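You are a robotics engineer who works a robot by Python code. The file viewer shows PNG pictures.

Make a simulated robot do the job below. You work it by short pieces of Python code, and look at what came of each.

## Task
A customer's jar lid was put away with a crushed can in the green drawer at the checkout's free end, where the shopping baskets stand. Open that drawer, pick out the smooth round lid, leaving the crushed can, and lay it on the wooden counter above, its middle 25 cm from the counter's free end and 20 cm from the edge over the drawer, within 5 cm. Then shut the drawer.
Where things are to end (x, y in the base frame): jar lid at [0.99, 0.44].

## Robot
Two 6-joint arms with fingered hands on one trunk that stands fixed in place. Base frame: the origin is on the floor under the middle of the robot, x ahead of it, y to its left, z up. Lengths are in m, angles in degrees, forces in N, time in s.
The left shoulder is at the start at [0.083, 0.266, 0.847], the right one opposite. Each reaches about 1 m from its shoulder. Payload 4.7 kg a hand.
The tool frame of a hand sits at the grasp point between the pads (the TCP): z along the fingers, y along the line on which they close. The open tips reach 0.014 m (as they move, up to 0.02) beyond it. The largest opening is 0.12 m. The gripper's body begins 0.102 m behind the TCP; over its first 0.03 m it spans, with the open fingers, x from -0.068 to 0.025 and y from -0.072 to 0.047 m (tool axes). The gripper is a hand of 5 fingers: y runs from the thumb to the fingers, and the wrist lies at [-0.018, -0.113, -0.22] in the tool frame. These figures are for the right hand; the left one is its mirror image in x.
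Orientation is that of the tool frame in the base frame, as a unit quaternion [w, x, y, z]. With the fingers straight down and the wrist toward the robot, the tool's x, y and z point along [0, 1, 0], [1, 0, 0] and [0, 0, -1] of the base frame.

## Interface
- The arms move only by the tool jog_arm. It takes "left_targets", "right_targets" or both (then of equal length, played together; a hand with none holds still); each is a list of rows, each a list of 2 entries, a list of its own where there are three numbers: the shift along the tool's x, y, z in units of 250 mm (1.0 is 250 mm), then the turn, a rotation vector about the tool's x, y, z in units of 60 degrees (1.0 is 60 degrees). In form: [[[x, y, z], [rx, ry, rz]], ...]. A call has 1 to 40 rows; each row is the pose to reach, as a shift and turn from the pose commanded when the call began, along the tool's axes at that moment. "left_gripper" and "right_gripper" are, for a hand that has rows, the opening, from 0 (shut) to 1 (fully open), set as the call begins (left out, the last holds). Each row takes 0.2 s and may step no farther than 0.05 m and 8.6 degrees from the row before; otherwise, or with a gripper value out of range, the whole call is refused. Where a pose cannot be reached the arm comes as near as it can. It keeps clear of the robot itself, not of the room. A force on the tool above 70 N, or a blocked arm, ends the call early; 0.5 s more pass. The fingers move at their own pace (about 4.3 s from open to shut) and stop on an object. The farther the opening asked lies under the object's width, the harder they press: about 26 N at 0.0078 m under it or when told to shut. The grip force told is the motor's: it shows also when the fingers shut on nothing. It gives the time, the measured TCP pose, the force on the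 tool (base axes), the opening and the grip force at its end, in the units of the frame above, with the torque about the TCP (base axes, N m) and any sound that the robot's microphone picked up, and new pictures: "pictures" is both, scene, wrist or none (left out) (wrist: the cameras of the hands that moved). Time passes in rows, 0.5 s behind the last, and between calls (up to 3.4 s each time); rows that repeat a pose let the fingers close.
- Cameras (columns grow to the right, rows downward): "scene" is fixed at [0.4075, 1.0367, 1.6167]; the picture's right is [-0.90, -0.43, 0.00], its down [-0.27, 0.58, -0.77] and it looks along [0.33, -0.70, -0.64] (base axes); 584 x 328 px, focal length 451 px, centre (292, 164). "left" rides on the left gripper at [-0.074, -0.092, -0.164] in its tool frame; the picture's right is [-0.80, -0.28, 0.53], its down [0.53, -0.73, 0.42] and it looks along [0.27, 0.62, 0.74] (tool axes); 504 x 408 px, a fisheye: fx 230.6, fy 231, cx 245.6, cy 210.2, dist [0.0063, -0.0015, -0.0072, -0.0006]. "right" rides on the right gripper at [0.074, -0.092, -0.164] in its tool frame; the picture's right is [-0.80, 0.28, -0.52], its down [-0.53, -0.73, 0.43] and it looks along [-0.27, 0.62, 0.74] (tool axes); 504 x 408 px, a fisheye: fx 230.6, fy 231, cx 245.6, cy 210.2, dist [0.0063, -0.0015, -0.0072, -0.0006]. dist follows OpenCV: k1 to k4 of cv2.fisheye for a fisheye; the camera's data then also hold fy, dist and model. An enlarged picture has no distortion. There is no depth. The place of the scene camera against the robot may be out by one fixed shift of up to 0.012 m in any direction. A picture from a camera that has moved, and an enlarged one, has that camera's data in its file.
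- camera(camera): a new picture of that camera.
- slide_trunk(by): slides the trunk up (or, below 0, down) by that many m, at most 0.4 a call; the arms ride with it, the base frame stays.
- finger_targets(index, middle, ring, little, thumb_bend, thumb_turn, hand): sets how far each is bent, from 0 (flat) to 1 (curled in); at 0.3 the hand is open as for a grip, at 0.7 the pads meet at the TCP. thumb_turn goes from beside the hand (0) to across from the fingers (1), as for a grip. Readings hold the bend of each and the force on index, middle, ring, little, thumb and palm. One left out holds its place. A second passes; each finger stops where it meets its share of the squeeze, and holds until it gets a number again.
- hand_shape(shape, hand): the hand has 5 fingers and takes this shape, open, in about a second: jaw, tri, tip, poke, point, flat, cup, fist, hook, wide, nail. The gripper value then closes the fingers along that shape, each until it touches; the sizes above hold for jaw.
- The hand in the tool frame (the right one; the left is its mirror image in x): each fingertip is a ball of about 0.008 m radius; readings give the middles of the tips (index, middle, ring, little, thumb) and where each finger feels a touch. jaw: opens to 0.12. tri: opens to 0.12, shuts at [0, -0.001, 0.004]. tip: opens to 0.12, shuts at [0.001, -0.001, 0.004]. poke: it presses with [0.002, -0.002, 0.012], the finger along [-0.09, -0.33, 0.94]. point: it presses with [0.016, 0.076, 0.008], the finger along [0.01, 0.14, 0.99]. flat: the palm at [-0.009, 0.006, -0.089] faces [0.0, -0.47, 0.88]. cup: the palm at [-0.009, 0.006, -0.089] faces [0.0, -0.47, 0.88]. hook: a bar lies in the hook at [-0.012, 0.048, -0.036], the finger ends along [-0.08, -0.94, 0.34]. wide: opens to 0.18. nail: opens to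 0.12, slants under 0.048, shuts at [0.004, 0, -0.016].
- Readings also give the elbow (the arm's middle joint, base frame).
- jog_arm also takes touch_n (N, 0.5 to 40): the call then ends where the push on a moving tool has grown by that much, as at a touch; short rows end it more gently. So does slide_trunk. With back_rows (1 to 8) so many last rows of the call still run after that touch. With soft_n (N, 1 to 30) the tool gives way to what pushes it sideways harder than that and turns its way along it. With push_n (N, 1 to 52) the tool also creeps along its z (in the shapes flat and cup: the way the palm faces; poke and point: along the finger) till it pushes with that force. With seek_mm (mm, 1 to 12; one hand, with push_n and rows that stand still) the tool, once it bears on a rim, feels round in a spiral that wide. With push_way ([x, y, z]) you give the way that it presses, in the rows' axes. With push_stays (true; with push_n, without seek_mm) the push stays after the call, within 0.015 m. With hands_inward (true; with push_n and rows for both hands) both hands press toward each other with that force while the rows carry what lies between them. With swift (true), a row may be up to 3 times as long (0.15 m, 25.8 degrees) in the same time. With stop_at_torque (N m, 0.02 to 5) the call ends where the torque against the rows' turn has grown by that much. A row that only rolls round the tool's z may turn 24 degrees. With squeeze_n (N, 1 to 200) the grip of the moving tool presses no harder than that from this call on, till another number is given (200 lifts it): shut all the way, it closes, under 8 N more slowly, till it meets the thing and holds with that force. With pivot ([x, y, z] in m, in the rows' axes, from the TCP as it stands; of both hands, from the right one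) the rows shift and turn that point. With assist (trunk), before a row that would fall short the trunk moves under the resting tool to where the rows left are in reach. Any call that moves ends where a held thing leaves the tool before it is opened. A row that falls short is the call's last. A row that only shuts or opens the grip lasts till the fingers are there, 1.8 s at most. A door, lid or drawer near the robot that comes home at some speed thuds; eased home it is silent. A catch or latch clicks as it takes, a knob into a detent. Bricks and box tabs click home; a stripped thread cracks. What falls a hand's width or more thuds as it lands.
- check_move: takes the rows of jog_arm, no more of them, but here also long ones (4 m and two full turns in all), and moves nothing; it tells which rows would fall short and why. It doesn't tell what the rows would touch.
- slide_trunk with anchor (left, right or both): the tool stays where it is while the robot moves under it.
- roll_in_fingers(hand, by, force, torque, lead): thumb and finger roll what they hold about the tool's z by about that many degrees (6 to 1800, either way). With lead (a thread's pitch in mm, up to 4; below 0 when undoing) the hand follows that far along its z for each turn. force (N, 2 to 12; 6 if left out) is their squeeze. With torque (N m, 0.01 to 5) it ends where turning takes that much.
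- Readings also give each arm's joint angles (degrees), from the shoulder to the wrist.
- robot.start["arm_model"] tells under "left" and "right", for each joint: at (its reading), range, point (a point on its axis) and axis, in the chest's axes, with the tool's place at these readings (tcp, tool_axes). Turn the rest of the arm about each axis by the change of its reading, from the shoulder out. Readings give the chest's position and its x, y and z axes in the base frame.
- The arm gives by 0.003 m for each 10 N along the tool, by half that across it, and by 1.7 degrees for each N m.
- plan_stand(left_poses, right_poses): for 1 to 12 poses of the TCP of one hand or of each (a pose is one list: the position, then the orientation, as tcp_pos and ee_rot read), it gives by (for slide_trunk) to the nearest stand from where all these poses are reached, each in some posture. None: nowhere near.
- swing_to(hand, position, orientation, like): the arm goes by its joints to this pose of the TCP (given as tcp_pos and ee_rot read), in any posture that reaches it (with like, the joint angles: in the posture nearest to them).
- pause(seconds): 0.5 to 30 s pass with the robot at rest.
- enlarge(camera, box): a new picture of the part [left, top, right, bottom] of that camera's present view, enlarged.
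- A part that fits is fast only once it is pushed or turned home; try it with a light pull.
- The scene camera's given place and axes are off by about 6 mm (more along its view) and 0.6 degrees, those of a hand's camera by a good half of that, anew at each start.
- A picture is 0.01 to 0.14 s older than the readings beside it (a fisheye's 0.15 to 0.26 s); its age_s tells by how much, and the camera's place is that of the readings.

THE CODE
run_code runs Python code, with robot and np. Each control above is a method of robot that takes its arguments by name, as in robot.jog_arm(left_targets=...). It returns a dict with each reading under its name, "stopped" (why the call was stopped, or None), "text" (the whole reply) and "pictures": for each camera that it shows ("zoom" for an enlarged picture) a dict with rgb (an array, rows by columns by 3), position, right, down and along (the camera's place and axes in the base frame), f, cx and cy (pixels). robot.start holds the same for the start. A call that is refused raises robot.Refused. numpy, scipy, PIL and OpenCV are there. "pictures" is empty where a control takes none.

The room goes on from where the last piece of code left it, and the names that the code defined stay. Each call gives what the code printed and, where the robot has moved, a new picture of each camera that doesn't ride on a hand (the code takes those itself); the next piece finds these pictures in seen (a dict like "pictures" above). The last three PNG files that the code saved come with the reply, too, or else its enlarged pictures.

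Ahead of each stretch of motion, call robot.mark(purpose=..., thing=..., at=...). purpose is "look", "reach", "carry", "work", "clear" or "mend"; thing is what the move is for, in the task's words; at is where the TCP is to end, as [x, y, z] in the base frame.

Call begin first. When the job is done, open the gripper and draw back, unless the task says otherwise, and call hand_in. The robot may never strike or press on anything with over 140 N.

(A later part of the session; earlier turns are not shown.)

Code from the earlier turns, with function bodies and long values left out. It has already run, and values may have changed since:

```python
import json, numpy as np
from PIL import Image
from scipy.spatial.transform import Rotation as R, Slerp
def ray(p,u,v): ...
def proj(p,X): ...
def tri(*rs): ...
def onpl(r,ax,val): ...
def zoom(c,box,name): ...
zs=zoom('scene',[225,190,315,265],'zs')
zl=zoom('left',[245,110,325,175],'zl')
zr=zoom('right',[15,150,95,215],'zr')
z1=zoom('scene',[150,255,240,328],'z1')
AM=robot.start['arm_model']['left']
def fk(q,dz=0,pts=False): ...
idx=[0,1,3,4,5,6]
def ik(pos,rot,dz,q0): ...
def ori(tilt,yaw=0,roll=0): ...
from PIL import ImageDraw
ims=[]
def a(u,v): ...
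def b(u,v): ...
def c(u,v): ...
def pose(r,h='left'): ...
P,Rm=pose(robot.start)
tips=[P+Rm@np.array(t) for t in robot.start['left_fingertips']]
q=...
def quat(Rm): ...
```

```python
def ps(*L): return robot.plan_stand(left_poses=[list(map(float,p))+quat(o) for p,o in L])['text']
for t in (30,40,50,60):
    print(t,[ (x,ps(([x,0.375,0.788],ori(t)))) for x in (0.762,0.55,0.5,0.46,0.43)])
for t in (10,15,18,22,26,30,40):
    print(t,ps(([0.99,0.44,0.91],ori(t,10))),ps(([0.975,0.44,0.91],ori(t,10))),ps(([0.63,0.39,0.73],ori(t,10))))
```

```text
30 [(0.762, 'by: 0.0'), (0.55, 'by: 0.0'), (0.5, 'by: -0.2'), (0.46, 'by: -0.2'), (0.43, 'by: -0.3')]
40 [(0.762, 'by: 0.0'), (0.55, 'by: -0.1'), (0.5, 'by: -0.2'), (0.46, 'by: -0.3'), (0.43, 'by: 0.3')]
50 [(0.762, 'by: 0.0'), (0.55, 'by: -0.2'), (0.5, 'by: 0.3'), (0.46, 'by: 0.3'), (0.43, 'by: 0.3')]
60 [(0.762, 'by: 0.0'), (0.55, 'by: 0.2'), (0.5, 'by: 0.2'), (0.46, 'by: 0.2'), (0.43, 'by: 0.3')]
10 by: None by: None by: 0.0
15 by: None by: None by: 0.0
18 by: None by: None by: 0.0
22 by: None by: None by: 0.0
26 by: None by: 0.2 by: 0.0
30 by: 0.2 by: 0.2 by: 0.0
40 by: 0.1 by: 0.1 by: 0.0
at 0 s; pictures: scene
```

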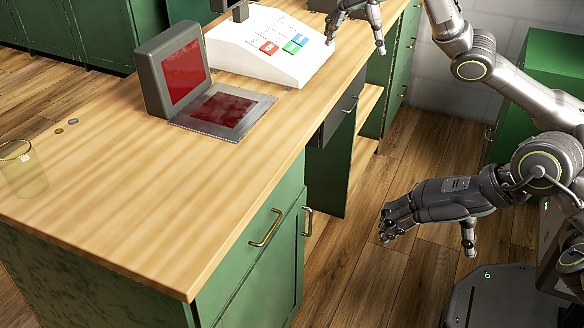

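```python
cmdP,cmdR=P.copy(),Rm.copy()
def rows_of(poses,P0=None,R0_=None):
    P0=cmdP if P0 is None else P0; R0_=cmdR if R0_ is None else R0_
    return [[(R0_.T@(np.array(p)-P0)/0.25).tolist(),(np.degrees(R.from_matrix(R0_.T@r).as_rotvec())/60).tolist()] for p,r in poses]
def line(p0,r0,p1,r1,n,ease=True):
    s=Slerp([0,1],R.from_matrix([r0,r1])); out=[]
    for i in range(1,n+1):
        t=i/n
        if ease: t=0.5*t+0.5*(3*t*t-2*t**3)
        out.append((np.array(p0)*(1-t)+np.array(p1)*t,s(t).as_matrix()))
    return out
for x in (0.9,0.93,0.95,0.97,0.99):
    pp=np.array([x,0.44,0.91]);o=ori(20,10)
    qq,e=ik(pp,o,0,[70,30,0,40,15,-55,5])
    print(x,np.round(qq[idx]),round(e,4),robot.check_move(left_targets=rows_of(line(cmdP,cmdR,pp,o,20)))['text'])
path=line(cmdP,cmdR,[0.70,0.38,0.83],ori(50),14)
print(robot.check_move(left_targets=rows_of(path))['text'])
qq=AM['at']
for p,o in path:
    qq,e=ik(p,o,0,qq);print(p,np.round(qq[idx]),round(e,4))
```

```text
0.9 [ 77.  38.  61.  21. -84.   9.] 0.0 left hand would fall short: row 7, 8, 9, 10, 11, 12, 13, 14, 15, 16, 17, 18, 19, 20 (row 7: joint 2 at its end (1 is at the shoulder); short by 0.018 m and 1.0 degrees; another posture of the arm reaches the last pose; with assist the robot looks for a place from which the rows are in reach)
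left fingertips at the last pose, as now bent (base frame): [[0.965, 0.443, 0.932], [0.962, 0.463, 0.931], [0.958, 0.482, 0.936], [0.945, 0.498, 0.956], [0.837, 0.428, 0.885]]
0.93 [ 81.  37.  50.  19. -78.   7.] 0.0 left hand would fall short: row 7, 8, 9, 10, 11, 12, 13, 14, 15, 16, 17, 18, 19, 20 (row 7: joint 2 at its end (1 is at the shoulder); short by 0.029 m and 1.0 degrees; another posture of the arm reaches the last pose; with assist the robot looks for a place from which the rows are in reach)
left fingertips at the last pose, as now bent (base frame): [[0.995, 0.443, 0.932], [0.992, 0.463, 0.931], [0.988, 0.482, 0.936], [0.975, 0.498, 0.956], [0.867, 0.428, 0.886]]
0.95 [ 84.  36.  41.  18. -72.   5.] 0.0 left hand would fall short: row 6, 7, 8, 9, 10, 11, 12, 13, 14, 15, 16, 17, 18, 19, 20 (row 6: joint 2 at its end (1 is at the shoulder); short by 0.005 m and 0.0 degrees; another posture of the arm reaches the last pose; with assist the robot looks for a place from which the rows are in reach)
left fingertips at the last pose, as now bent (base frame): [[1.015, 0.443, 0.932], [1.012, 0.462, 0.931], [1.008, 0.482, 0.936], [0.995, 0.498, 0.956], [0.887, 0.428, 0.886]]
0.97 [ 90.  35.  28.  17. -65.   2.] 0.0 left hand would fall short: row 6, 7, 8, 9, 10, 11, 12, 13, 14, 15, 16, 17, 18, 19, 20 (row 6: joint 2 at its end (1 is at the shoulder); short by 0.011 m and 0.0 degrees; another posture of the arm reaches the last pose; with assist the robot looks for a place from which the rows are in reach)
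left fingertips at the last pose, as now bent (base frame): [[1.035, 0.443, 0.932], [1.032, 0.462, 0.931], [1.028, 0.482, 0.936], [1.015, 0.498, 0.956], [0.907, 0.428, 0.886]]
0.99 [ 98.  34.  10.  17. -54.  -2.] 0.0074 left hand would fall short: row 6, 7, 8, 9, 10, 11, 12, 13, 14, 15, 16, 17, 18, 19, 20 (row 6: joint 2 at its end (1 is at the shoulder); short by 0.017 m and 1.0 degrees; the last pose is in reach with the trunk moved by 0.05 m; with assist the robot looks for a place from which the rows are in reach)
left fingertips at the last pose, as now bent (base frame): [[1.055, 0.443, 0.932], [1.052, 0.462, 0.931], [1.048, 0.482, 0.936], [1.035, 0.498, 0.956], [0.927, 0.427, 0.886]]
left hand would fall short: row 10, 11, 12, 13, 14 (row 10: joint 2 at its end (1 is at the shoulder); short by 0.008 m and 1.0 degrees; another posture of the arm reaches the last pose; with assist the robot looks for a place from which the rows are in reach)
left fingertips at the last pose, as now bent (base frame): [[0.746, 0.372, 0.881], [0.747, 0.392, 0.881], [0.744, 0.412, 0.885], [0.726, 0.43, 0.897], [0.657, 0.379, 0.777]]
[0.4255 0.4738 1.0097] [ 35. 127. 109. 120. -74.  27.] 0.0
[0.4416 0.4683 0.9992] [ 34. 125. 112. 116. -71.  30.] 0.0
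[0.4609 0.4617 0.9866] [ 33. 124. 115. 111. -66.  34.] 0.0
[0.4826 0.4543 0.9724] [ 31. 123. 118. 106. -61.  38.] 0.0
[0.5062 0.4462 0.9569] [ 27. 123. 121.  99. -53.  44.] 0.0
[0.5311 0.4377 0.9406] [ 21. 126. 124.  90. -43.  52.] 0.0
[0.5566 0.429  0.9239] [ 12. 131. 126.  75. -33.  67.] 0.0
[0.5821 0.4203 0.9072] [  3. 136. 127.  48. -26.  95.] 0.0
[0.607  0.4118 0.8909] [ -6. 143. 128.  15. -27. 129.] 0.0
[0.6306 0.4037 0.8754] [-14. 147. 128.  -5. -34. 150.] 0.0049
[0.6523 0.3963 0.8612] [-19. 147. 128. -16. -41. 159.] 0.0219
[0.6716 0.3897 0.8486] [-23. 147. 127. -23. -46. 164.] 0.0389
[0.6877 0.3842 0.8381] [-26. 147. 126. -28. -50. 167.] 0.0545
[0.7  0.38 0.83] [-29. 147. 125. -31. -52. 169.] 0.0672
at 0 s; pictures: scene
```

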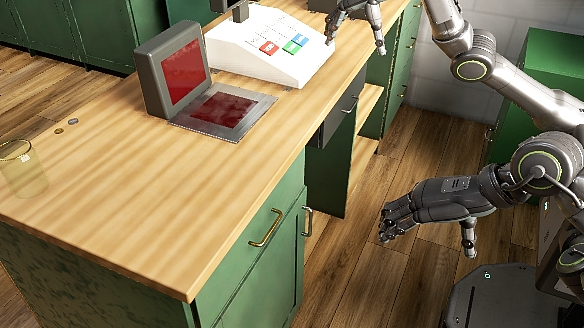

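```python
for dz,tgt in ((0,[0.69,0.376,0.84]),(0.28,[0.69,0.376,0.84])):
    q1,e=ik(np.array(tgt),ori(50),dz,[30,40,0,115,10,-50,30]);print(dz,q1,e)
    for t in np.linspace(0,1,11):
        qq=np.array(AM['at'])*(1-t)+q1*t; p,r,pts=fk(qq,dz,True); print(round(t,1),p,'fing',p+r@[0.013,0.07,0.005],'elbow',pts[3])
q=[30,40,0,115,10,-50,30]
for dz in (0,.05,.1,.15,.2,.25,.28):
    q,e=ik(np.array([0.69,0.376,0.84]),ori(50),dz,q);print(dz,np.round(q[idx]),round(e,4))
```

```text
0 [ 34.9838  51.2072   0.     129.4992  21.837  -73.0786  38.7196] 5.438789392991537e-10
0.0 [0.4102 0.4759 1.0202] fing [0.4802 0.4888 1.0154] elbow [0.0201 0.603  1.1024]
0.1 [0.4445 0.497  0.9853] fing [0.5148 0.5087 0.9837] elbow [0.0517 0.6327 1.0646]
0.2 [0.4801 0.5094 0.9518] fing [0.5507 0.5196 0.9543] elbow [0.0843 0.6556 1.0232]
0.3 [0.5161 0.5131 0.9208] fing [0.5866 0.5217 0.9282] elbow [0.1174 0.6713 0.9788]
0.4 [0.5515 0.5087 0.8935] fing [0.6214 0.5157 0.9065] elbow [0.1503 0.6796 0.9323]
0.5 [0.5852 0.4968 0.8706] fing [0.6537 0.5025 0.8899] elbow [0.1824 0.6803 0.8846]
0.6 [0.6159 0.4786 0.8531] fing [0.6822 0.4837 0.8789] elbow [0.2131 0.6734 0.8365]
0.7 [0.6426 0.4556 0.8413] fing [0.7059 0.4608 0.8739] elbow [0.242  0.659  0.7889]
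0.8 [0.6642 0.4295 0.8355] fing [0.7236 0.4361 0.8746] elbow [0.2684 0.6373 0.7426]
0.9 [0.6802 0.4023 0.8352] fing [0.7347 0.4115 0.8804] elbow [0.2919 0.6088 0.6985]
1.0 [0.69  0.376 0.84 ] fing [0.7388 0.389  0.8904] elbow [0.312  0.574  0.6574]
0.28 [  7.7425  27.3019   0.     116.9334   4.4787 -37.3223  23.5478] 1.2101292004412893e-12
0.0 [0.4102 0.4759 1.3002] fing [0.4802 0.4888 1.2954] elbow [0.0201 0.603  1.3824]
0.1 [0.4696 0.5047 1.2507] fing [0.5402 0.515  1.2507] elbow [0.0649 0.6404 1.3324]
0.2 [0.5246 0.5221 1.1965] fing [0.5953 0.5297 1.2018] elbow [0.1053 0.6672 1.2728]
0.3 [0.5734 0.5283 1.1397] fing [0.6437 0.5337 1.1509] elbow [0.1394 0.6824 1.2056]
0.4 [0.6149 0.5243 1.0829] fing [0.684  0.5281 1.1002] elbow [0.1661 0.6854 1.1335]
0.5 [0.6481 0.5113 1.0282] fing [0.7153 0.5144 1.0519] elbow [0.1846 0.6761 1.0591]
0.6 [0.6726 0.4912 0.9777] fing [0.7373 0.4946 1.0077] elbow [0.1946 0.6544 0.9853]
0.7 [0.6885 0.4658 0.9328] fing [0.75   0.4705 0.9688] elbow [0.1964 0.6209 0.915 ]
0.8 [0.6962 0.437  0.8946] fing [0.7538 0.444  0.9361] elbow [0.1907 0.5765 0.8509]
0.9 [0.6964 0.4066 0.8636] fing [0.7497 0.4164 0.91  ] elbow [0.1786 0.5224 0.7955]
1.0 [0.69  0.376 0.84 ] fing [0.7388 0.389  0.8904] elbow [0.1615 0.4602 0.7508]
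0 [ 35.  51. 129.  22. -73.  39.] 0.0
0.05 [ 29.  47. 130.  17. -68.  37.] 0.0
0.1 [ 23.  43. 129.  13. -63.  34.] 0.0
0.15 [ 18.  38. 127.  10. -57.  32.] 0.0
0.2 [ 13.  34. 124.   7. -49.  28.] 0.0
0.25 [ 10.  30. 120.   5. -42.  25.] 0.0
0.28 [  8.  27. 117.   4. -37.  24.] 0.0
at 0 s; pictures: none, as the robot has not moved
```

```python
def show(r):
    print({k:r[k] for k in r if k in('t','stopped','chest position','sound') or (k.startswith('left_'))})
robot.mark(purpose='reach',thing='green drawer handle',at=[0.762,0.376,0.788])
tg=np.array([0.692,0.376,0.845])
r=robot.swing_to(hand='left',position=tg.tolist(),orientation=quat(ori(50)),like=[35,51,0,129,22,-73,39]);print(r['text'])
cmdP,cmdR=tg,ori(50)
if r['stopped'] is None:
    r=robot.slide_trunk(by=0.27,anchor='left');show(r)
z3=zoom('left',[170,150,350,330],'z3')
p1=robot.camera(camera='left')['pictures']['left'];Image.fromarray(p1['rgb']).resize((1008,816),Image.LANCZOS).save('left.png')
```

```text
Traceback (most recent call last):
  File "code11", line 5, in <module>
    r=robot.swing_to(hand='left',position=tg.tolist(),orientation=quat(ori(50)),like=[35,51,0,129,22,-73,39]);print(r['text'])
Refused: it found no way there; nothing moved
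at 0 s; pictures: scene
```

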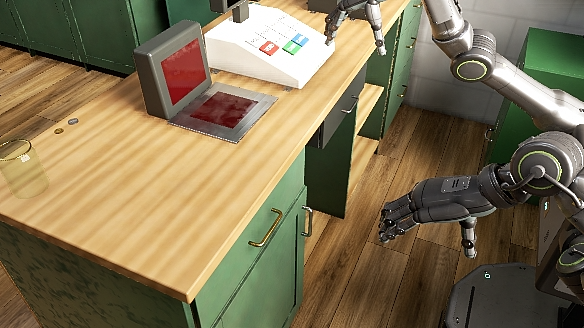

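```python
cmdP,cmdR=P.copy(),Rm.copy()
def jpath(q0,q1,dz,n,p0,r0,p1,r1):
    a0,b0=fk(q0,dz);a1,b1=fk(q1,dz);out=[]
    for i in range(1,n+1):
        t=i/n;t=0.5*t+0.5*(3*t*t-2*t**3)
        p,r=fk(np.array(q0)*(1-t)+np.array(q1)*t,dz)
        out.append((p+(p0-a0)*(1-t)+(p1-a1)*t,r))
    out[-1]=(p1,r1);return out
q1,e=ik(tg,ori(50),0,[30,40,0,115,10,-50,30])
path=jpath(AM['at'],q1,0,16,cmdP,cmdR,tg,ori(50))
r=robot.check_move(left_targets=rows_of(path));print(r)
def jac(q,dz=0):
    p,r=fk(q,dz);J=[]
    for i in idx:
        qq=np.array(q,float);qq[i]+=.01;p2,r2=fk(qq,dz);J.append(np.r_[p2-p,0.3*R.from_matrix(r2@r.T).as_rotvec()]/np.radians(.01))
    return np.array(J).T
for t in np.linspace(0,1,11):
    J=jac(np.array(AM['at'])*(1-t)+q1*t);print(round(t,1),np.linalg.det(J),np.linalg.svd(J)[1][-1])
```

```text
{'stopped': None, 'text': 'every row is in reach\nleft fingertips at the last pose, as now bent (base frame): [[0.738, 0.368, 0.896], [0.739, 0.388, 0.896], [0.736, 0.408, 0.9], [0.718, 0.426, 0.912], [0.649, 0.375, 0.792]]', 'every row is in reach': '', 'left fingertips at the last pose, as now bent (base frame)': [[0.738, 0.368, 0.896], [0.739, 0.388, 0.896], [0.736, 0.408, 0.9], [0.718, 0.426, 0.912], [0.649, 0.375, 0.792]], 'pictures': {}}
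0.0 -0.0004075971653358141 0.05287451821765011
0.1 -0.00022993052627632722 0.030103833517679948
0.2 -6.061009397482667e-05 0.007979970748183862
0.3 9.667832929364767e-05 0.0128183120105724
0.4 0.00023885182865979532 0.03205682694545753
0.5 0.0003634878978758968 0.049719584947909706
0.6 0.0004688551400478659 0.06571863535327722
0.7 0.0005539179102116607 0.07958359236715189
0.8 0.0006183166127893747 0.0904514019392514
0.9 0.0006623261314012811 0.09795401905311862
1.0 0.0006867954504666497 0.1028808300201432
at 0 s; pictures: scene
```

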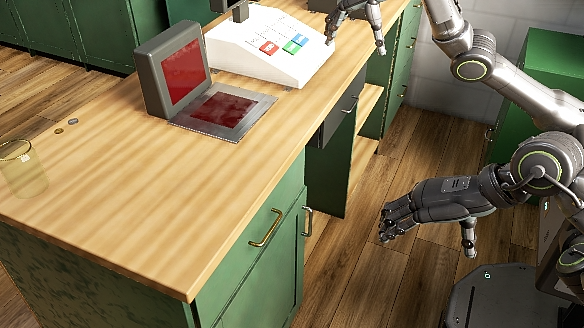

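```python
def go(path,**kw):
    global cmdP,cmdR,last
    r=robot.jog_arm(left_targets=rows_of(path),**kw); last=r
    if r['stopped'] is None and not any(k in kw for k in('soft_n','push_n')): cmdP,cmdR=np.array(path[-1][0],float),path[-1][1]
    else: cmdP,cmdR=pose(r)
    print('\n'.join(l for l in r['text'].split('\n') if not l.startswith('right_') and not l.startswith('chest axes')))
    return r
robot.mark(purpose='reach',thing='green drawer handle',at=[0.762,0.376,0.788])
r=go(path,left_gripper=0.25)
```

```text
t: 4.7
left_tcp_pos: [0.6909, 0.3755, 0.8467]
left_ee_rot: [0.301, 0.64, 0.641, 0.3]
left_contact_force: [0.2, 0.1, 0.2]
left_wrist_torque: [-0.03, 0.01, 0.0]
left_gripper_width: 0.0289
left_gripper_force: 0.1
left_shape: jaw
left_bend: [0.6, 0.6, 0.6, 0.6, 0.61, 1.0]
left_finger forces: [0.0, 0.0, 0.0, 0.0, 0.0, 0.1]
left_fingertips: [[-0.0072, 0.0243, 0.0042], [0.0133, 0.0239, 0.0052], [0.0325, 0.0241, 0.0004], [0.0501, 0.0264, -0.015], [0.0, -0.0238, 0.0041]]
left_joint angles: [36.1, 51.6, 0.0, 130.1, 22.1, -74.3, 39.1]
left_elbow: [0.3163, 0.5735, 0.6658]
left joints allow a turn about the tool's z of: [130.0, -60.0]
trunk travel left (down, up): [-0.32, 0.62]
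chest position: [0.0038, 0.0019, 0.8427]
at 5 s; pictures: scene
```

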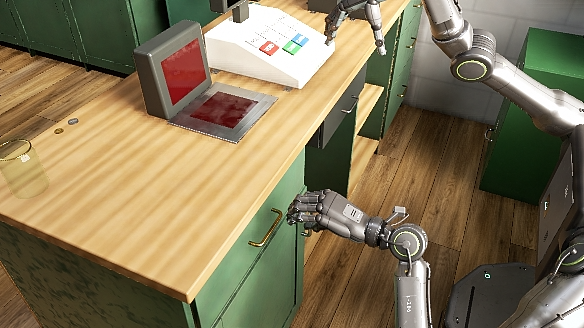

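```python
r=robot.slide_trunk(by=0.27,anchor='left');show(r);last=r
p1=robot.camera(camera='left')['pictures']['left'];Image.fromarray(p1['rgb']).resize((1008,816),Image.LANCZOS).save('left.png')
def zt(cam,box,nm,extra=(),sc=2):
    P,Rm=pose(last);tips=[P+Rm@np.array(t) for t in last['left_fingertips']]
    z=robot.enlarge(camera=cam,box=box)['pictures']['zoom']; im=Image.fromarray(z['rgb']).resize((z['rgb'].shape[1]*sc,z['rgb'].shape[0]*sc),Image.BICUBIC); d=ImageDraw.Draw(im)
    for t in tips:
        u,v=proj(z,t)*sc; rr=sc*z['f']*0.008/((t-z['position'])@z['along']); d.ellipse([u-abs(rr),v-abs(rr),u+abs(rr),v+abs(rr)],outline='red')
    for t in extra:
        u,v=proj(z,np.array(t))*sc; d.ellipse([u-3,v-3,u+3,v+3],fill='cyan')
    im.save(nm+'.png');return z
H=[[0.792,0.45,0.788],[0.762,0.45,0.788],[0.762,0.39,0.788],[0.762,0.33,0.788],[0.792,0.33,0.788]]
z3=zt('left',[170,180,340,350],'z3',H)
z4=zt('scene',[235,180,355,255],'z4',H)
```

```text
{'stopped': None, 't': 9.2, 'left_tcp_pos': [0.6911, 0.3743, 0.8448], 'left_ee_rot': [0.3, 0.64, 0.641, 0.299], 'left_contact_force': [-0.7, -0.3, 0.3], 'left_wrist_torque': [0.01, -0.02, -0.01], 'left_gripper_width': 0.0289, 'left_gripper_force': 0.0, 'left_shape': 'jaw', 'left_bend': [0.6, 0.6, 0.6, 0.6, 0.61, 1.0], 'left_finger forces': [0.1, 0.0, 0.1, 0.1, 0.0, 0.0], 'left_fingertips': [[-0.0072, 0.0243, 0.0042], [0.0133, 0.0239, 0.0052], [0.0325, 0.0241, 0.0004], [0.0501, 0.0264, -0.015], [0.0, -0.0238, 0.0041]], 'left_joint angles': [8.5, 28.2, 0.0, 119.2, 4.4, -40.0, 24.6], 'left_elbow': [0.167, 0.4665, 0.7463], 'chest position': [0.0051, 0.0016, 1.1118]}
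at 9 s; pictures: scene, left.png, z3.png, z4.png
```

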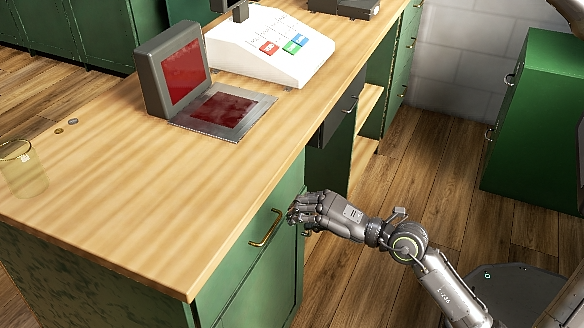

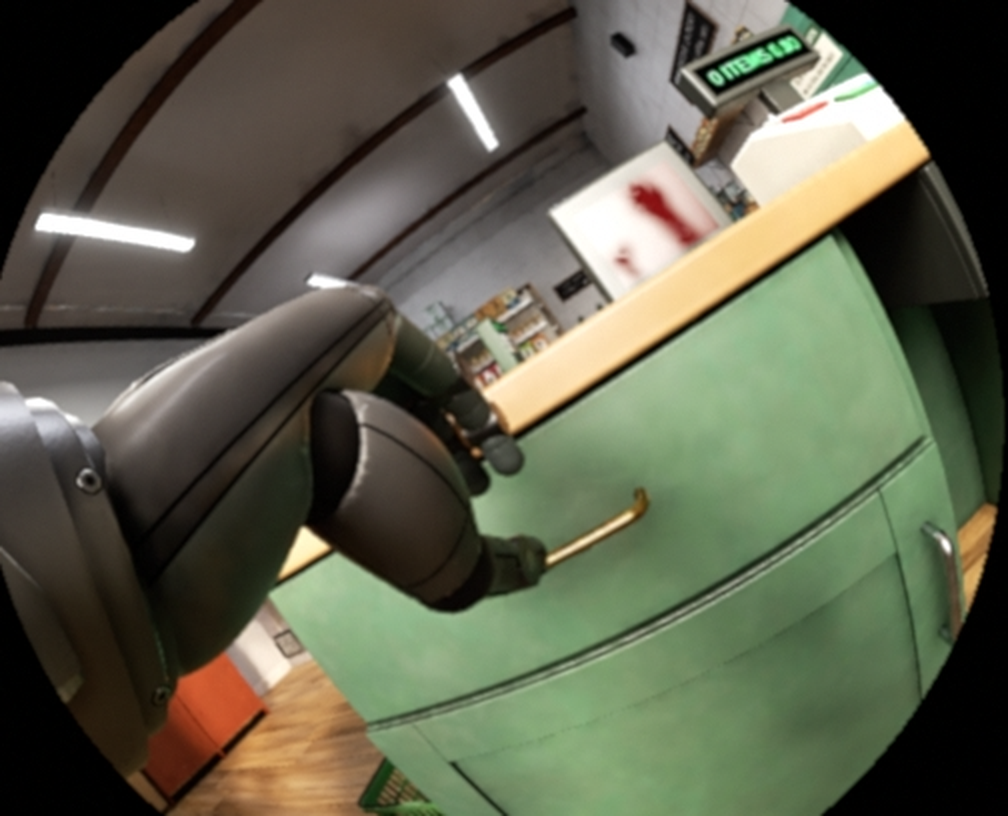

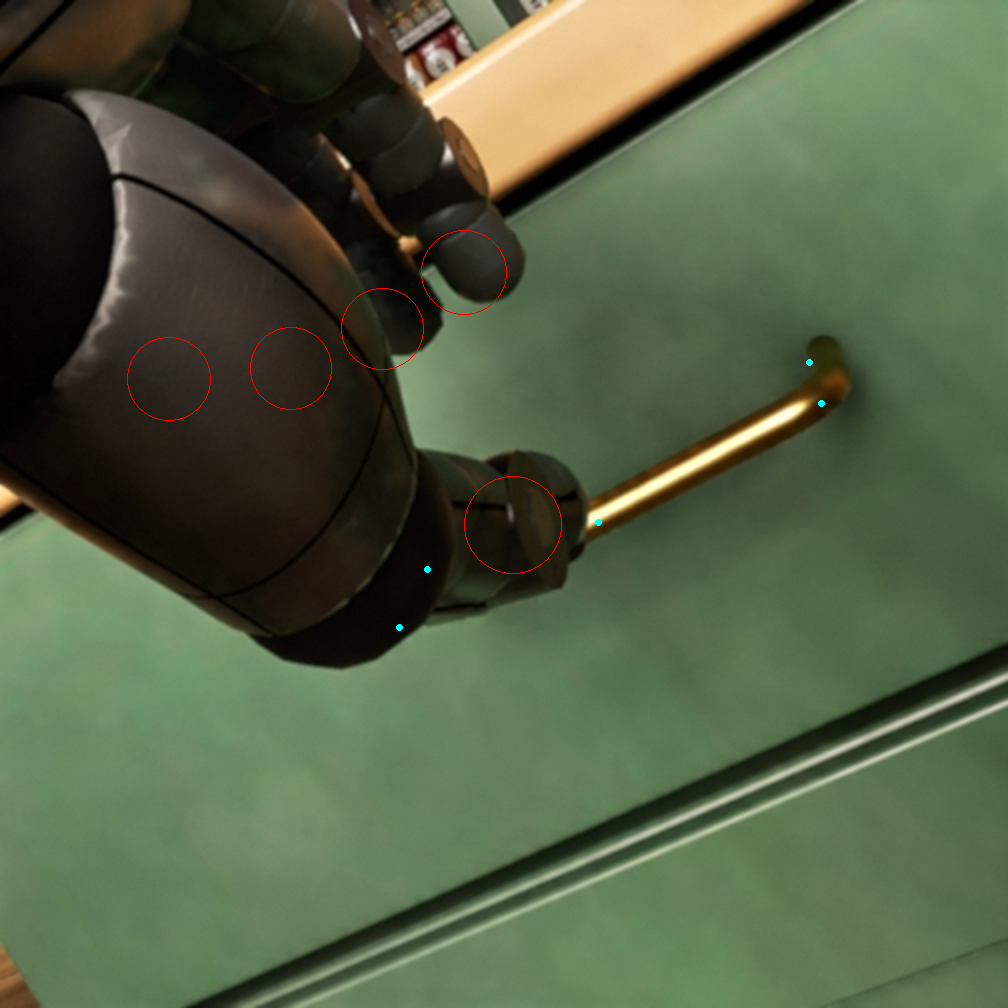

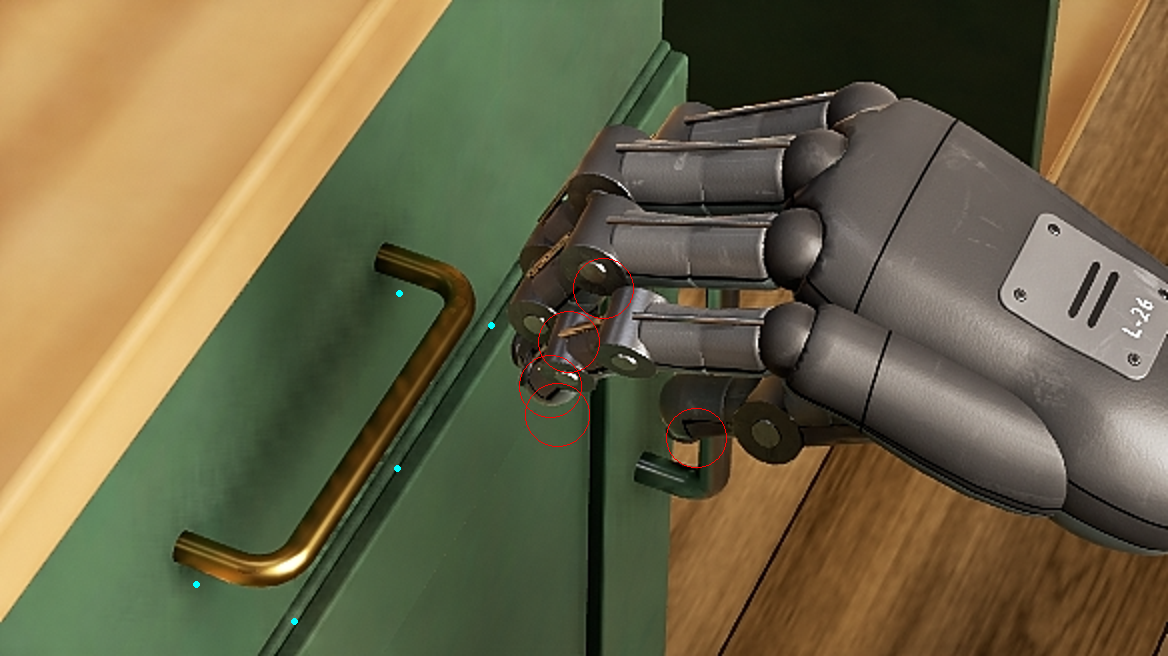

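```python
cmdP,cmdR=np.array([0.692,0.375,0.845]),ori(50)
g=np.array([0.7645,0.376,0.786])
robot.mark(purpose='reach',thing='green drawer handle',at=g.tolist())
r=go(line(cmdP,cmdR,g,ori(50),7),left_gripper=0.21)
if r['stopped'] is None and np.linalg.norm(r['left_contact_force'])<6:
    r=go([(g,ori(50))],left_gripper=0.0)
z3=zt('left',[190,170,400,340],'z3')
z4=zt('scene',[225,185,345,260],'z4')
```

```text
t: 11.1
left_tcp_pos: [0.7627, 0.3755, 0.7871]
left_ee_rot: [0.3, 0.64, 0.641, 0.299]
left_contact_force: [1.1, 0.1, 0.4]
left_wrist_torque: [0.0, 0.03, 0.0]
left_gripper_width: 0.0261
left_gripper_force: 0.1
left_shape: jaw
left_bend: [0.62, 0.62, 0.61, 0.62, 0.61, 1.0]
left_finger forces: [0.1, 0.0, 0.0, 0.1, 0.0, 0.0]
left_fingertips: [[-0.0078, 0.0219, 0.0057], [0.0133, 0.0216, 0.0047], [0.033, 0.0229, -0.0005], [0.0499, 0.0237, -0.0142], [0.0001, -0.0218, 0.0033]]
left_joint angles: [14.0, 23.1, 0.0, 101.4, 5.2, -27.8, 18.2]
left_elbow: [0.2087, 0.4309, 0.7393]
left joints allow a turn about the tool's z of: [180.0, -160.0]
trunk travel left (down, up): [-0.59, 0.35]
chest position: [0.0054, 0.0015, 1.1118]
t: 12.9
left_tcp_pos: [0.7644, 0.3755, 0.7859]
left_ee_rot: [0.299, 0.641, 0.64, 0.3]
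left_contact_force: [2.9, -1.3, 0.1]
left_mean force: [1.31, -0.17, 0.68]
left_wrist_torque: [0.15, 0.0, -0.09]
left_gripper_width: 0.0049
left_gripper_force: 25.7
left_shape: jaw
left_bend: [0.68, 0.68, 0.68, 0.71, 0.69, 1.0]
left_finger forces: [12.8, 5.6, 4.1, 0.0, 21.3, 0.0]
left_fingertips: [[-0.0048, 0.0115, 0.0052], [0.014, 0.012, 0.0043], [0.0316, 0.0136, 0.0001], [0.0504, 0.0085, -0.0134], [0.0001, -0.0072, 0.003]]
left_touch: [[-0.0056, 0.0064, 0.0022], [0.0136, 0.0057, 0.0022], [0.0324, 0.0067, 0.0001], -, [-0.0003, -0.0023, 0.001]]
left_joint angles: [14.1, 23.0, 0.0, 101.3, 5.3, -27.8, 17.9]
left_elbow: [0.2084, 0.4278, 0.7412]
left joints allow a turn about the tool's z of: [180.0, -160.0]
trunk travel left (down, up): [-0.59, 0.35]
chest position: [0.0053, 0.0021, 1.1111]
at 13 s; pictures: scene, z3.png, z4.png
```

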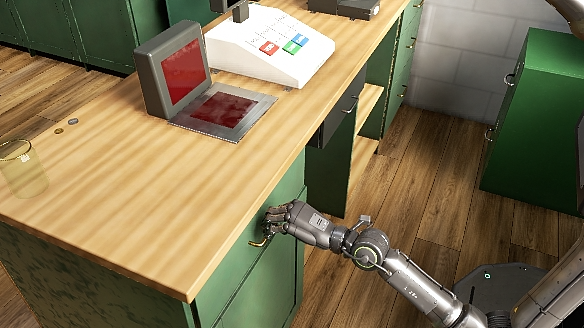

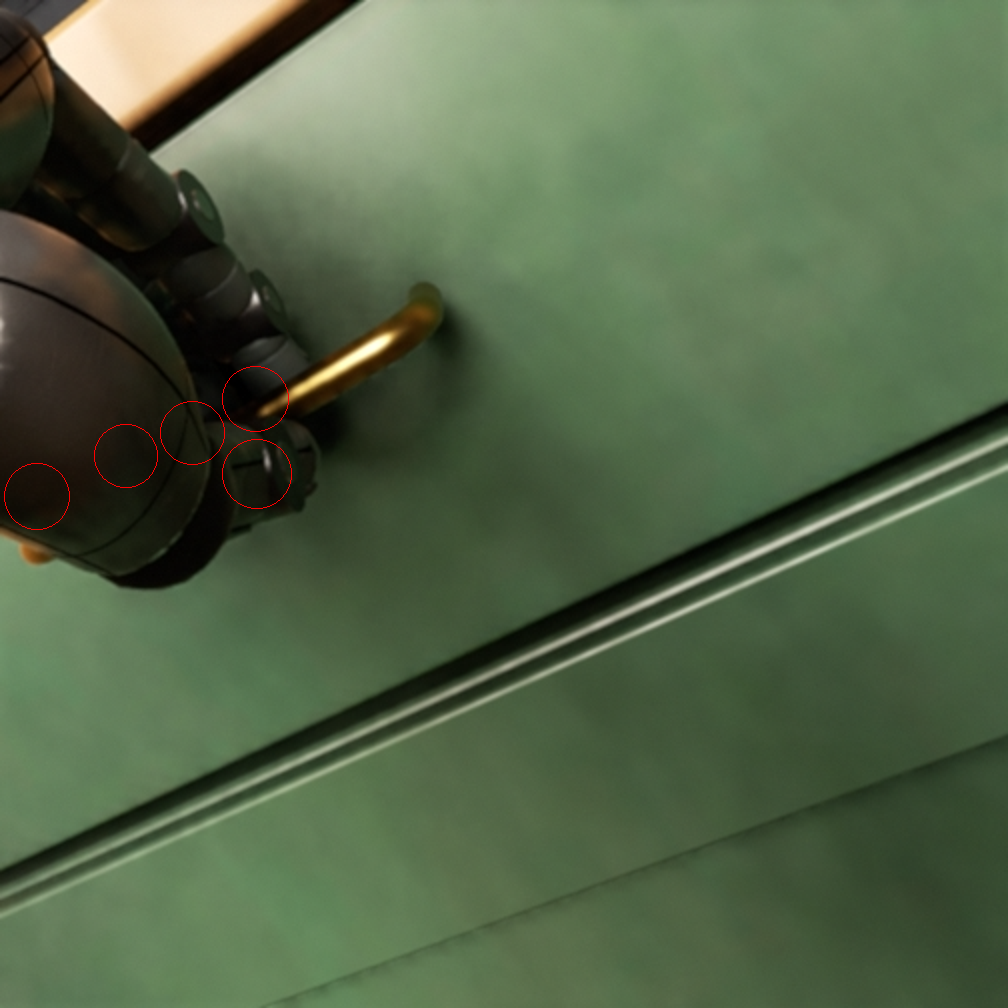

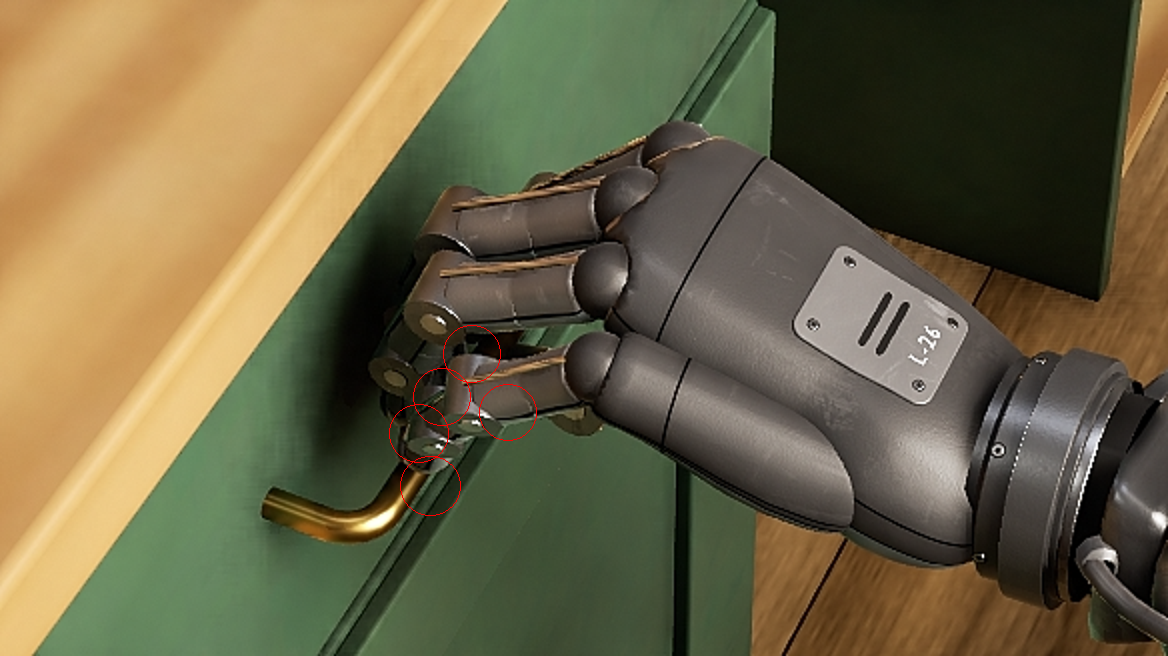

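```python
g2=g+[-0.27,0,0]
path=line(cmdP,cmdR,g2,ori(50),18)
print(robot.check_move(left_targets=rows_of(path))['text'])
robot.mark(purpose='work',thing='green drawer',at=g2.tolist())
r=go(path,soft_n=10)
z4=zt('scene',[200,130,460,328],'z4')
```

```text
every row is in reach
left fingertips at the last pose, as now bent (base frame): [[0.504, 0.372, 0.792], [0.504, 0.391, 0.794], [0.502, 0.409, 0.797], [0.489, 0.427, 0.803], [0.491, 0.377, 0.779]]
t: 17.0
left_tcp_pos: [0.4942, 0.3746, 0.7861]
left_ee_rot: [0.299, 0.642, 0.639, 0.301]
left_contact_force: [2.0, -6.4, 0.4]
left_wrist_torque: [0.11, 0.0, -0.07]
left_gripper_width: 0.0046
left_gripper_force: 26.1
left_shape: jaw
left_bend: [0.68, 0.68, 0.68, 0.71, 0.69, 1.0]
left_finger forces: [13.0, 5.4, 3.2, 0.1, 21.8, 0.0]
left_fingertips: [[-0.0048, 0.0115, 0.0052], [0.014, 0.012, 0.0043], [0.0329, 0.0123, -0.0002], [0.0504, 0.0085, -0.0134], [0.0001, -0.0072, 0.003]]
left_touch: [[-0.0049, 0.0063, 0.0017], [0.0141, 0.0064, 0.0022], [0.0331, 0.0055, -0.0005], -, [0.0001, -0.0019, 0.001]]
left_joint angles: [-20.9, 28.2, 0.0, 136.2, -5.3, -28.2, 31.9]
left_elbow: [-0.0564, 0.4625, 0.7517]
left joints allow a turn about the tool's z of: [160.0, -110.0]
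trunk travel left (down, up): [-0.59, 0.35]
chest position: [0.0044, 0.0015, 1.1116]
at 17 s; pictures: scene, z4.png
```

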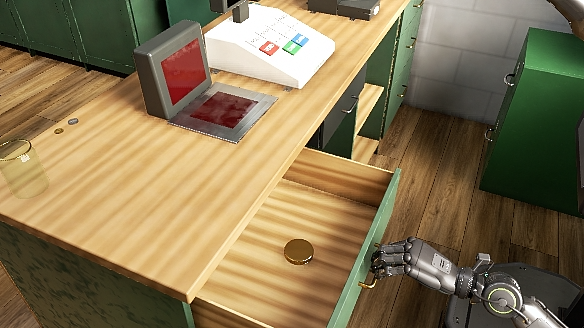

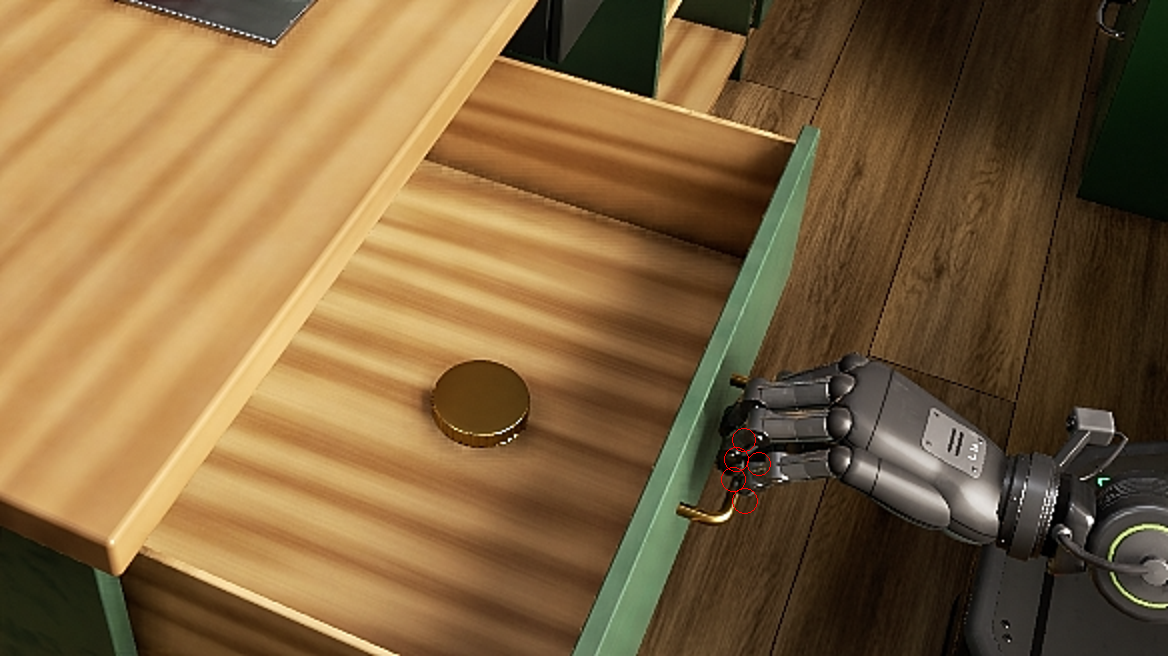

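```python
z5=zt('scene',[265,230,335,272],'z5')
p2r=robot.camera(camera='right')['pictures']['right'];Image.fromarray(p2r['rgb']).resize((1008,816),Image.LANCZOS).save('right.png')
for z in (0.70,0.72,0.74): print(onpl(ray(z4,480/2,397/2),2,z))
L=onpl(ray(z4,480/2,397/2),2,0.73);u,v=proj(p2r,L);print(u,v)
z6=zt('right',[int(u-35),int(v-35),int(u+35),int(v+35)],'z6')
```

```text
[0.7157 0.3436 0.7   ]
[0.7089 0.3587 0.72  ]
[0.7022 0.3738 0.74  ]
61.195393019386756 252.49850723423776
at 17 s; pictures: z5.png, right.png, z6.png
```

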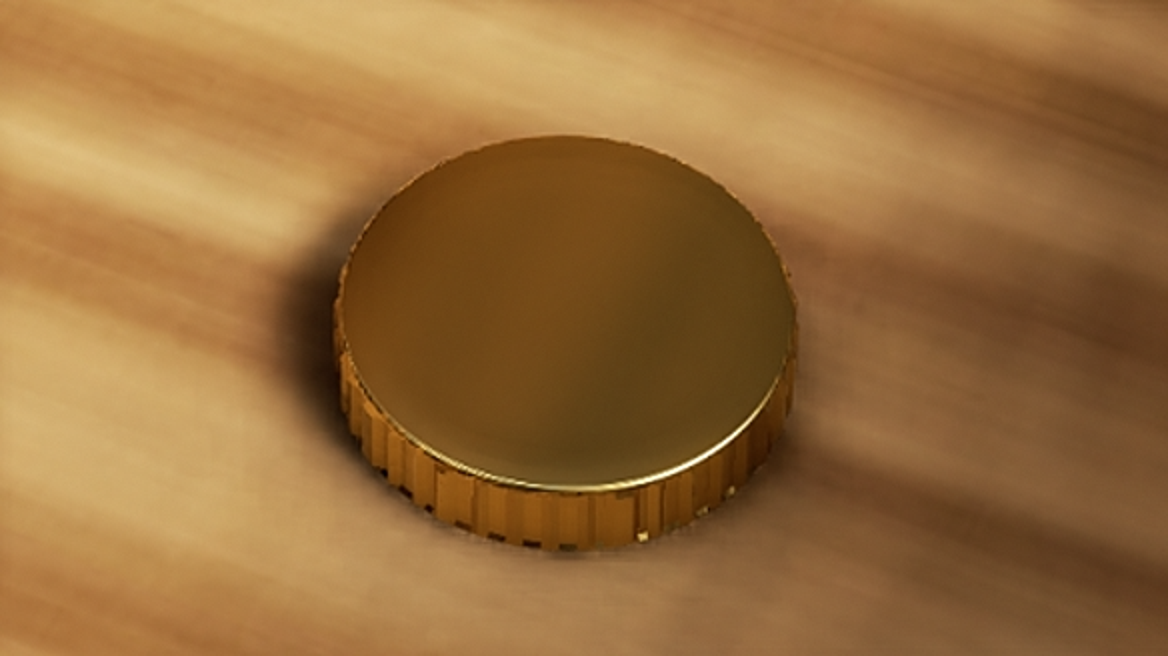

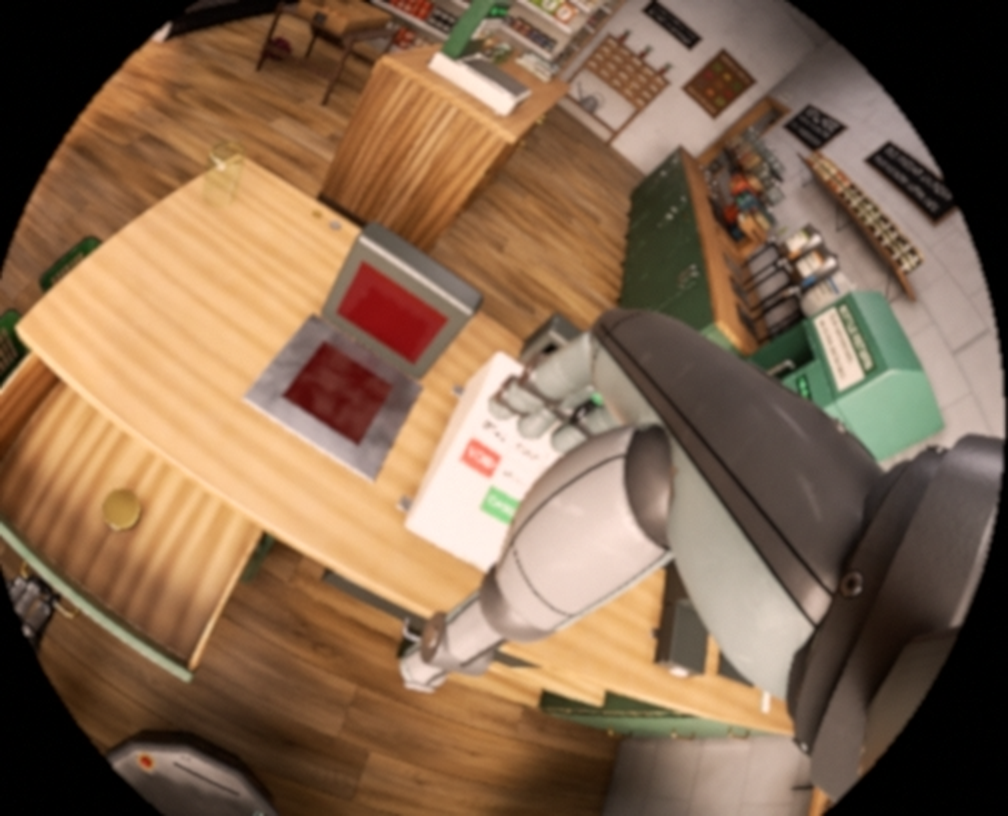

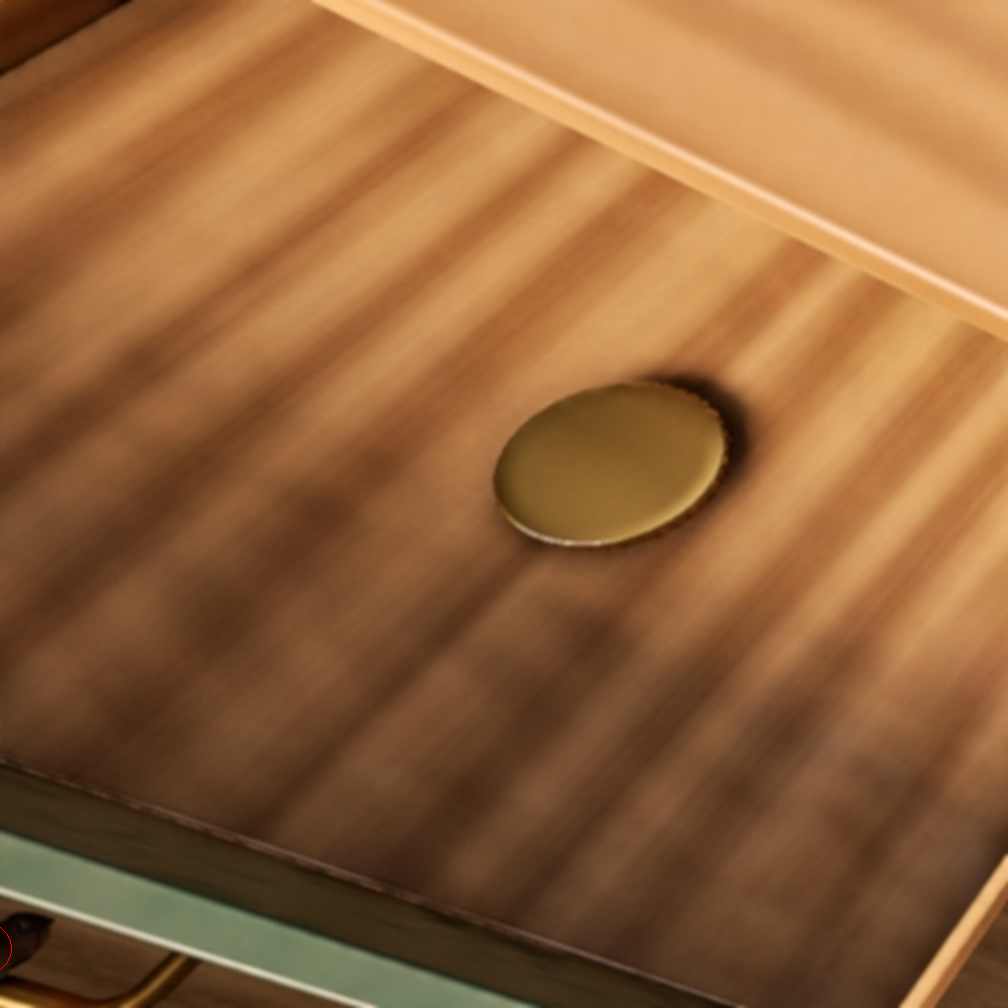

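```python
def cs(z):   # scene camera corrected by fingertip/handle offsets
    z=dict(z); z['position']=np.array(z['position'])+0.0098*np.array(z['down'])+0.0015*np.array(z['right']); return z
def cl(z):
    z=dict(z); z['position']=np.array(z['position'])+0.003*np.array(z['down'])-0.0035*np.array(z['right']); return z
print('foot check',tri(ray(cs(zs),200,229.5),ray(cl(zl),99.5,327.4),c(203,232)))
L,e=tri(ray(cs(z5),567/2,311/2),ray(z6,610/2,464/2));print('lid',L,e)
for u,v in ((335,315),(799,315),(567,135),(567,493)): print(onpl(ray(cs(z5),u/2,v/2),2,L[2]))
pn=onpl(ray(cs(z5),567/2,491/2),2,L[2]);print('bottom',onpl(ray(cs(z5),567/2,551/2),1,pn[1]))
print('front top',onpl(ray(cs(z4),820/2,129/2),1,0.093),onpl(ray(cs(z4),803/2,125/2),1,0.093))
print('front top tri',tri(ray(cs(z4),811/2,127/2),ray(p2r,190/2,677/2)))
print('side top',onpl(ray(cs(z4),640/2,98/2),1,0.13),'floor',onpl(ray(cs(z4),590/2,211/2),1,0.13))
print('counter corner',tri(ray(cs(z1),258,174),ray(p2r,17/2,327/2)))
for dz in (0.27,0.35,0.4,0.45,0.5):
    q,e=ik(np.array([0.68,0.365,0.727]),ori(3,10),dz,[10,30,0,120,10,-70,10]);p,r_,pts=fk(q,dz,True)
    S=np.linspace(pts[3],pts[5],100);d=np.hypot(S[:,0]-0.524,S[:,2]-0.867).min()
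    print(dz,np.round(q[idx]),round(e,4),'elbow',pts[3],'j4',pts[4],'wrist',pts[5],'dist',round(d,3))
for dz in (0.2,0.27,0.35,0.42):
  for tilt in (3,7,10):
    best=None
    for x in np.arange(0.9,1.0,0.005):
        q,e=ik(np.array([x,0.432,0.915]),ori(tilt,18),dz,[70,30,0,40,15,-55,5])
        if e<1e-4 and q[3]>22: best=(round(x,3),np.round(q[idx]))
    print(dz,tilt,best)
```

```text
foot check (array([0.7952, 0.4487, 0.7841]), [0.0013, 0.0017, 0.0022])
lid [0.7002 0.3689 0.7198] [0.0014, 0.0014]
[0.735  0.3858 0.7198]
[0.6675 0.3539 0.7198]
[0.717  0.3354 0.7198]
[0.6864 0.4022 0.7198]
bottom [0.6865 0.4019 0.7048]
front top [0.5308 0.093  0.837 ] [0.5446 0.093  0.8362]
front top tri (array([0.5341, 0.1208, 0.8591]), [0.0, 0.0])
side top [0.6709 0.13   0.8476] floor [0.7058 0.13   0.7079]
counter corner (array([0.7879, 0.6802, 0.8894]), [0.0009, 0.0009])
0.27 [ 24.  23. 105.  13. -89.  20.] 0.0 elbow [0.2812 0.4201 0.7695] j4 [0.3824 0.4083 0.8089] wrist [0.554  0.3608 0.9411] dist 0.047
0.35 [ 19.  19.  98.   9. -78.  17.] 0.0 elbow [0.2501 0.3976 0.8243] j4 [0.3575 0.3924 0.8433] wrist [0.554  0.3609 0.9411] dist 0.058
0.4 [ 18.  17.  92.   7. -70.  16.] 0.0 elbow [0.2364 0.3847 0.864 ] j4 [0.3455 0.3833 0.8689] wrist [0.554  0.3609 0.9411] dist 0.065
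0.45 [ 16.  16.  85.   6. -63.  15.] 0.0 elbow [0.2283 0.3731 0.9073] j4 [0.3371 0.375  0.8974] wrist [0.554  0.3609 0.9411] dist 0.071
0.5 [ 16.  14.  77.   5. -54.  14.] 0.0 elbow [0.2266 0.3628 0.954 ] j4 [0.3327 0.3676 0.9285] wrist [0.554  0.3609 0.9411] dist 0.075
0.2 3 (np.float64(0.945), array([ 80.,  30.,  27.,  12., -71.,  12.]))
0.2 7 (np.float64(0.965), array([ 81.,  29.,  22.,  11., -63.,  12.]))
0.2 10 (np.float64(0.975), array([ 80.,  29.,  24.,  10., -61.,  13.]))
0.27 3 (np.float64(0.95), array([ 76.,  28.,  25.,  12., -64.,  12.]))
0.27 7 (np.float64(0.965), array([ 75.,  28.,  25.,  11., -60.,  13.]))
0.27 10 (np.float64(0.975), array([ 74.,  27.,  25.,  10., -56.,  14.]))
0.35 3 (np.float64(0.945), array([ 70.,  26.,  26.,  12., -59.,  14.]))
0.35 7 (np.float64(0.96), array([ 70.,  26.,  24.,  10., -53.,  14.]))
0.35 10 (np.float64(0.97), array([ 69.,  25.,  24.,   9., -50.,  15.]))
0.42 3 (np.float64(0.935), array([ 65.,  25.,  24.,  11., -53.,  14.]))
0.42 7 (np.float64(0.945), array([ 63.,  24.,  27.,   9., -50.,  16.]))
0.42 10 (np.float64(0.955), array([ 63.,  24.,  26.,   8., -46.,  17.]))
at 17 s; pictures: none, as the robot has not moved
```

```python
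hP=cmdP.copy()
cmdR=ori(50)
b1=cmdP+np.array([-0.026,0,0.022])
path=[(cmdP.copy(),cmdR)]+line(cmdP,cmdR,b1,ori(50),4)
print(robot.check_move(left_targets=rows_of(path))['text'])
robot.mark(purpose='clear',thing='green drawer handle',at=b1.tolist())
r=go(path,left_gripper=0.23)
if r['stopped'] is None and max(r['left_finger forces'])<0.5:
    robot.mark(purpose='reach',thing='jar lid',at=[0.68,0.365,0.722])
    r=robot.slide_trunk(by=0.13);show(r);last=r;cmdP,cmdR=pose(r)
p3=robot.camera(camera='left')['pictures']['left'];Image.fromarray(p3['rgb']).resize((1008,816),Image.LANCZOS).save('left.png')
z4=zt('scene',[200,130,460,328],'z4')
```

```text
every row is in reach
left fingertips at the last pose, as now bent (base frame): [[0.478, 0.371, 0.814], [0.478, 0.39, 0.816], [0.476, 0.409, 0.819], [0.462, 0.426, 0.825], [0.464, 0.376, 0.801]]
t: 20.7
left_tcp_pos: [0.4668, 0.3757, 0.8097]
left_ee_rot: [0.3, 0.64, 0.641, 0.3]
left_contact_force: [0.5, 0.0, 0.0]
left_wrist_torque: [0.06, -0.04, 0.01]
left_gripper_width: 0.0269
left_gripper_force: 0.0
left_shape: jaw
left_bend: [0.61, 0.61, 0.61, 0.61, 0.61, 1.0]
left_finger forces: [0.0, 0.0, 0.0, 0.0, 0.0, 0.1]
left_fingertips: [[-0.0067, 0.0222, 0.0051], [0.0141, 0.0232, 0.0041], [0.0329, 0.0232, 0.0004], [0.0502, 0.0247, -0.0138], [0.0003, -0.0224, 0.0037]]
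left_joint angles: [-24.0, 31.2, 0.0, 141.7, -8.5, -31.1, 37.5]
left_elbow: [-0.079, 0.4828, 0.771]
left joints allow a turn about the tool's z of: [160.0, -20.0]
trunk travel left (down, up): [-0.589, 0.351]
chest position: [0.003, 0.0022, 1.1123]
{'stopped': None, 't': 22.9, 'left_tcp_pos': [0.4676, 0.3767, 0.9392], 'left_ee_rot': [0.3, 0.64, 0.641, 0.3], 'left_contact_force': [0.7, 0.7, -0.5], 'left_wrist_torque': [0.0, -0.01, -0.02], 'left_gripper_width': 0.0269, 'left_gripper_force': 0.1, 'left_shape': 'jaw', 'left_bend': [0.61, 0.61, 0.61, 0.61, 0.61, 1.0], 'left_finger forces': [0.0, 0.0, 0.0, 0.0, 0.0, 0.0], 'left_fingertips': [[-0.0067, 0.0222, 0.0051], [0.0141, 0.0232, 0.0041], [0.0329, 0.0232, 0.0004], [0.0502, 0.0247, -0.0138], [0.0003, -0.0224, 0.0037]], 'left_joint angles': [-24.1, 31.4, 0.0, 141.8, -8.5, -31.1, 37.7], 'left_elbow': [-0.079, 0.478, 0.9014], 'chest position': [0.0033, 0.0027, 1.2422]}
at 23 s; pictures: scene, left.png, z4.png
```

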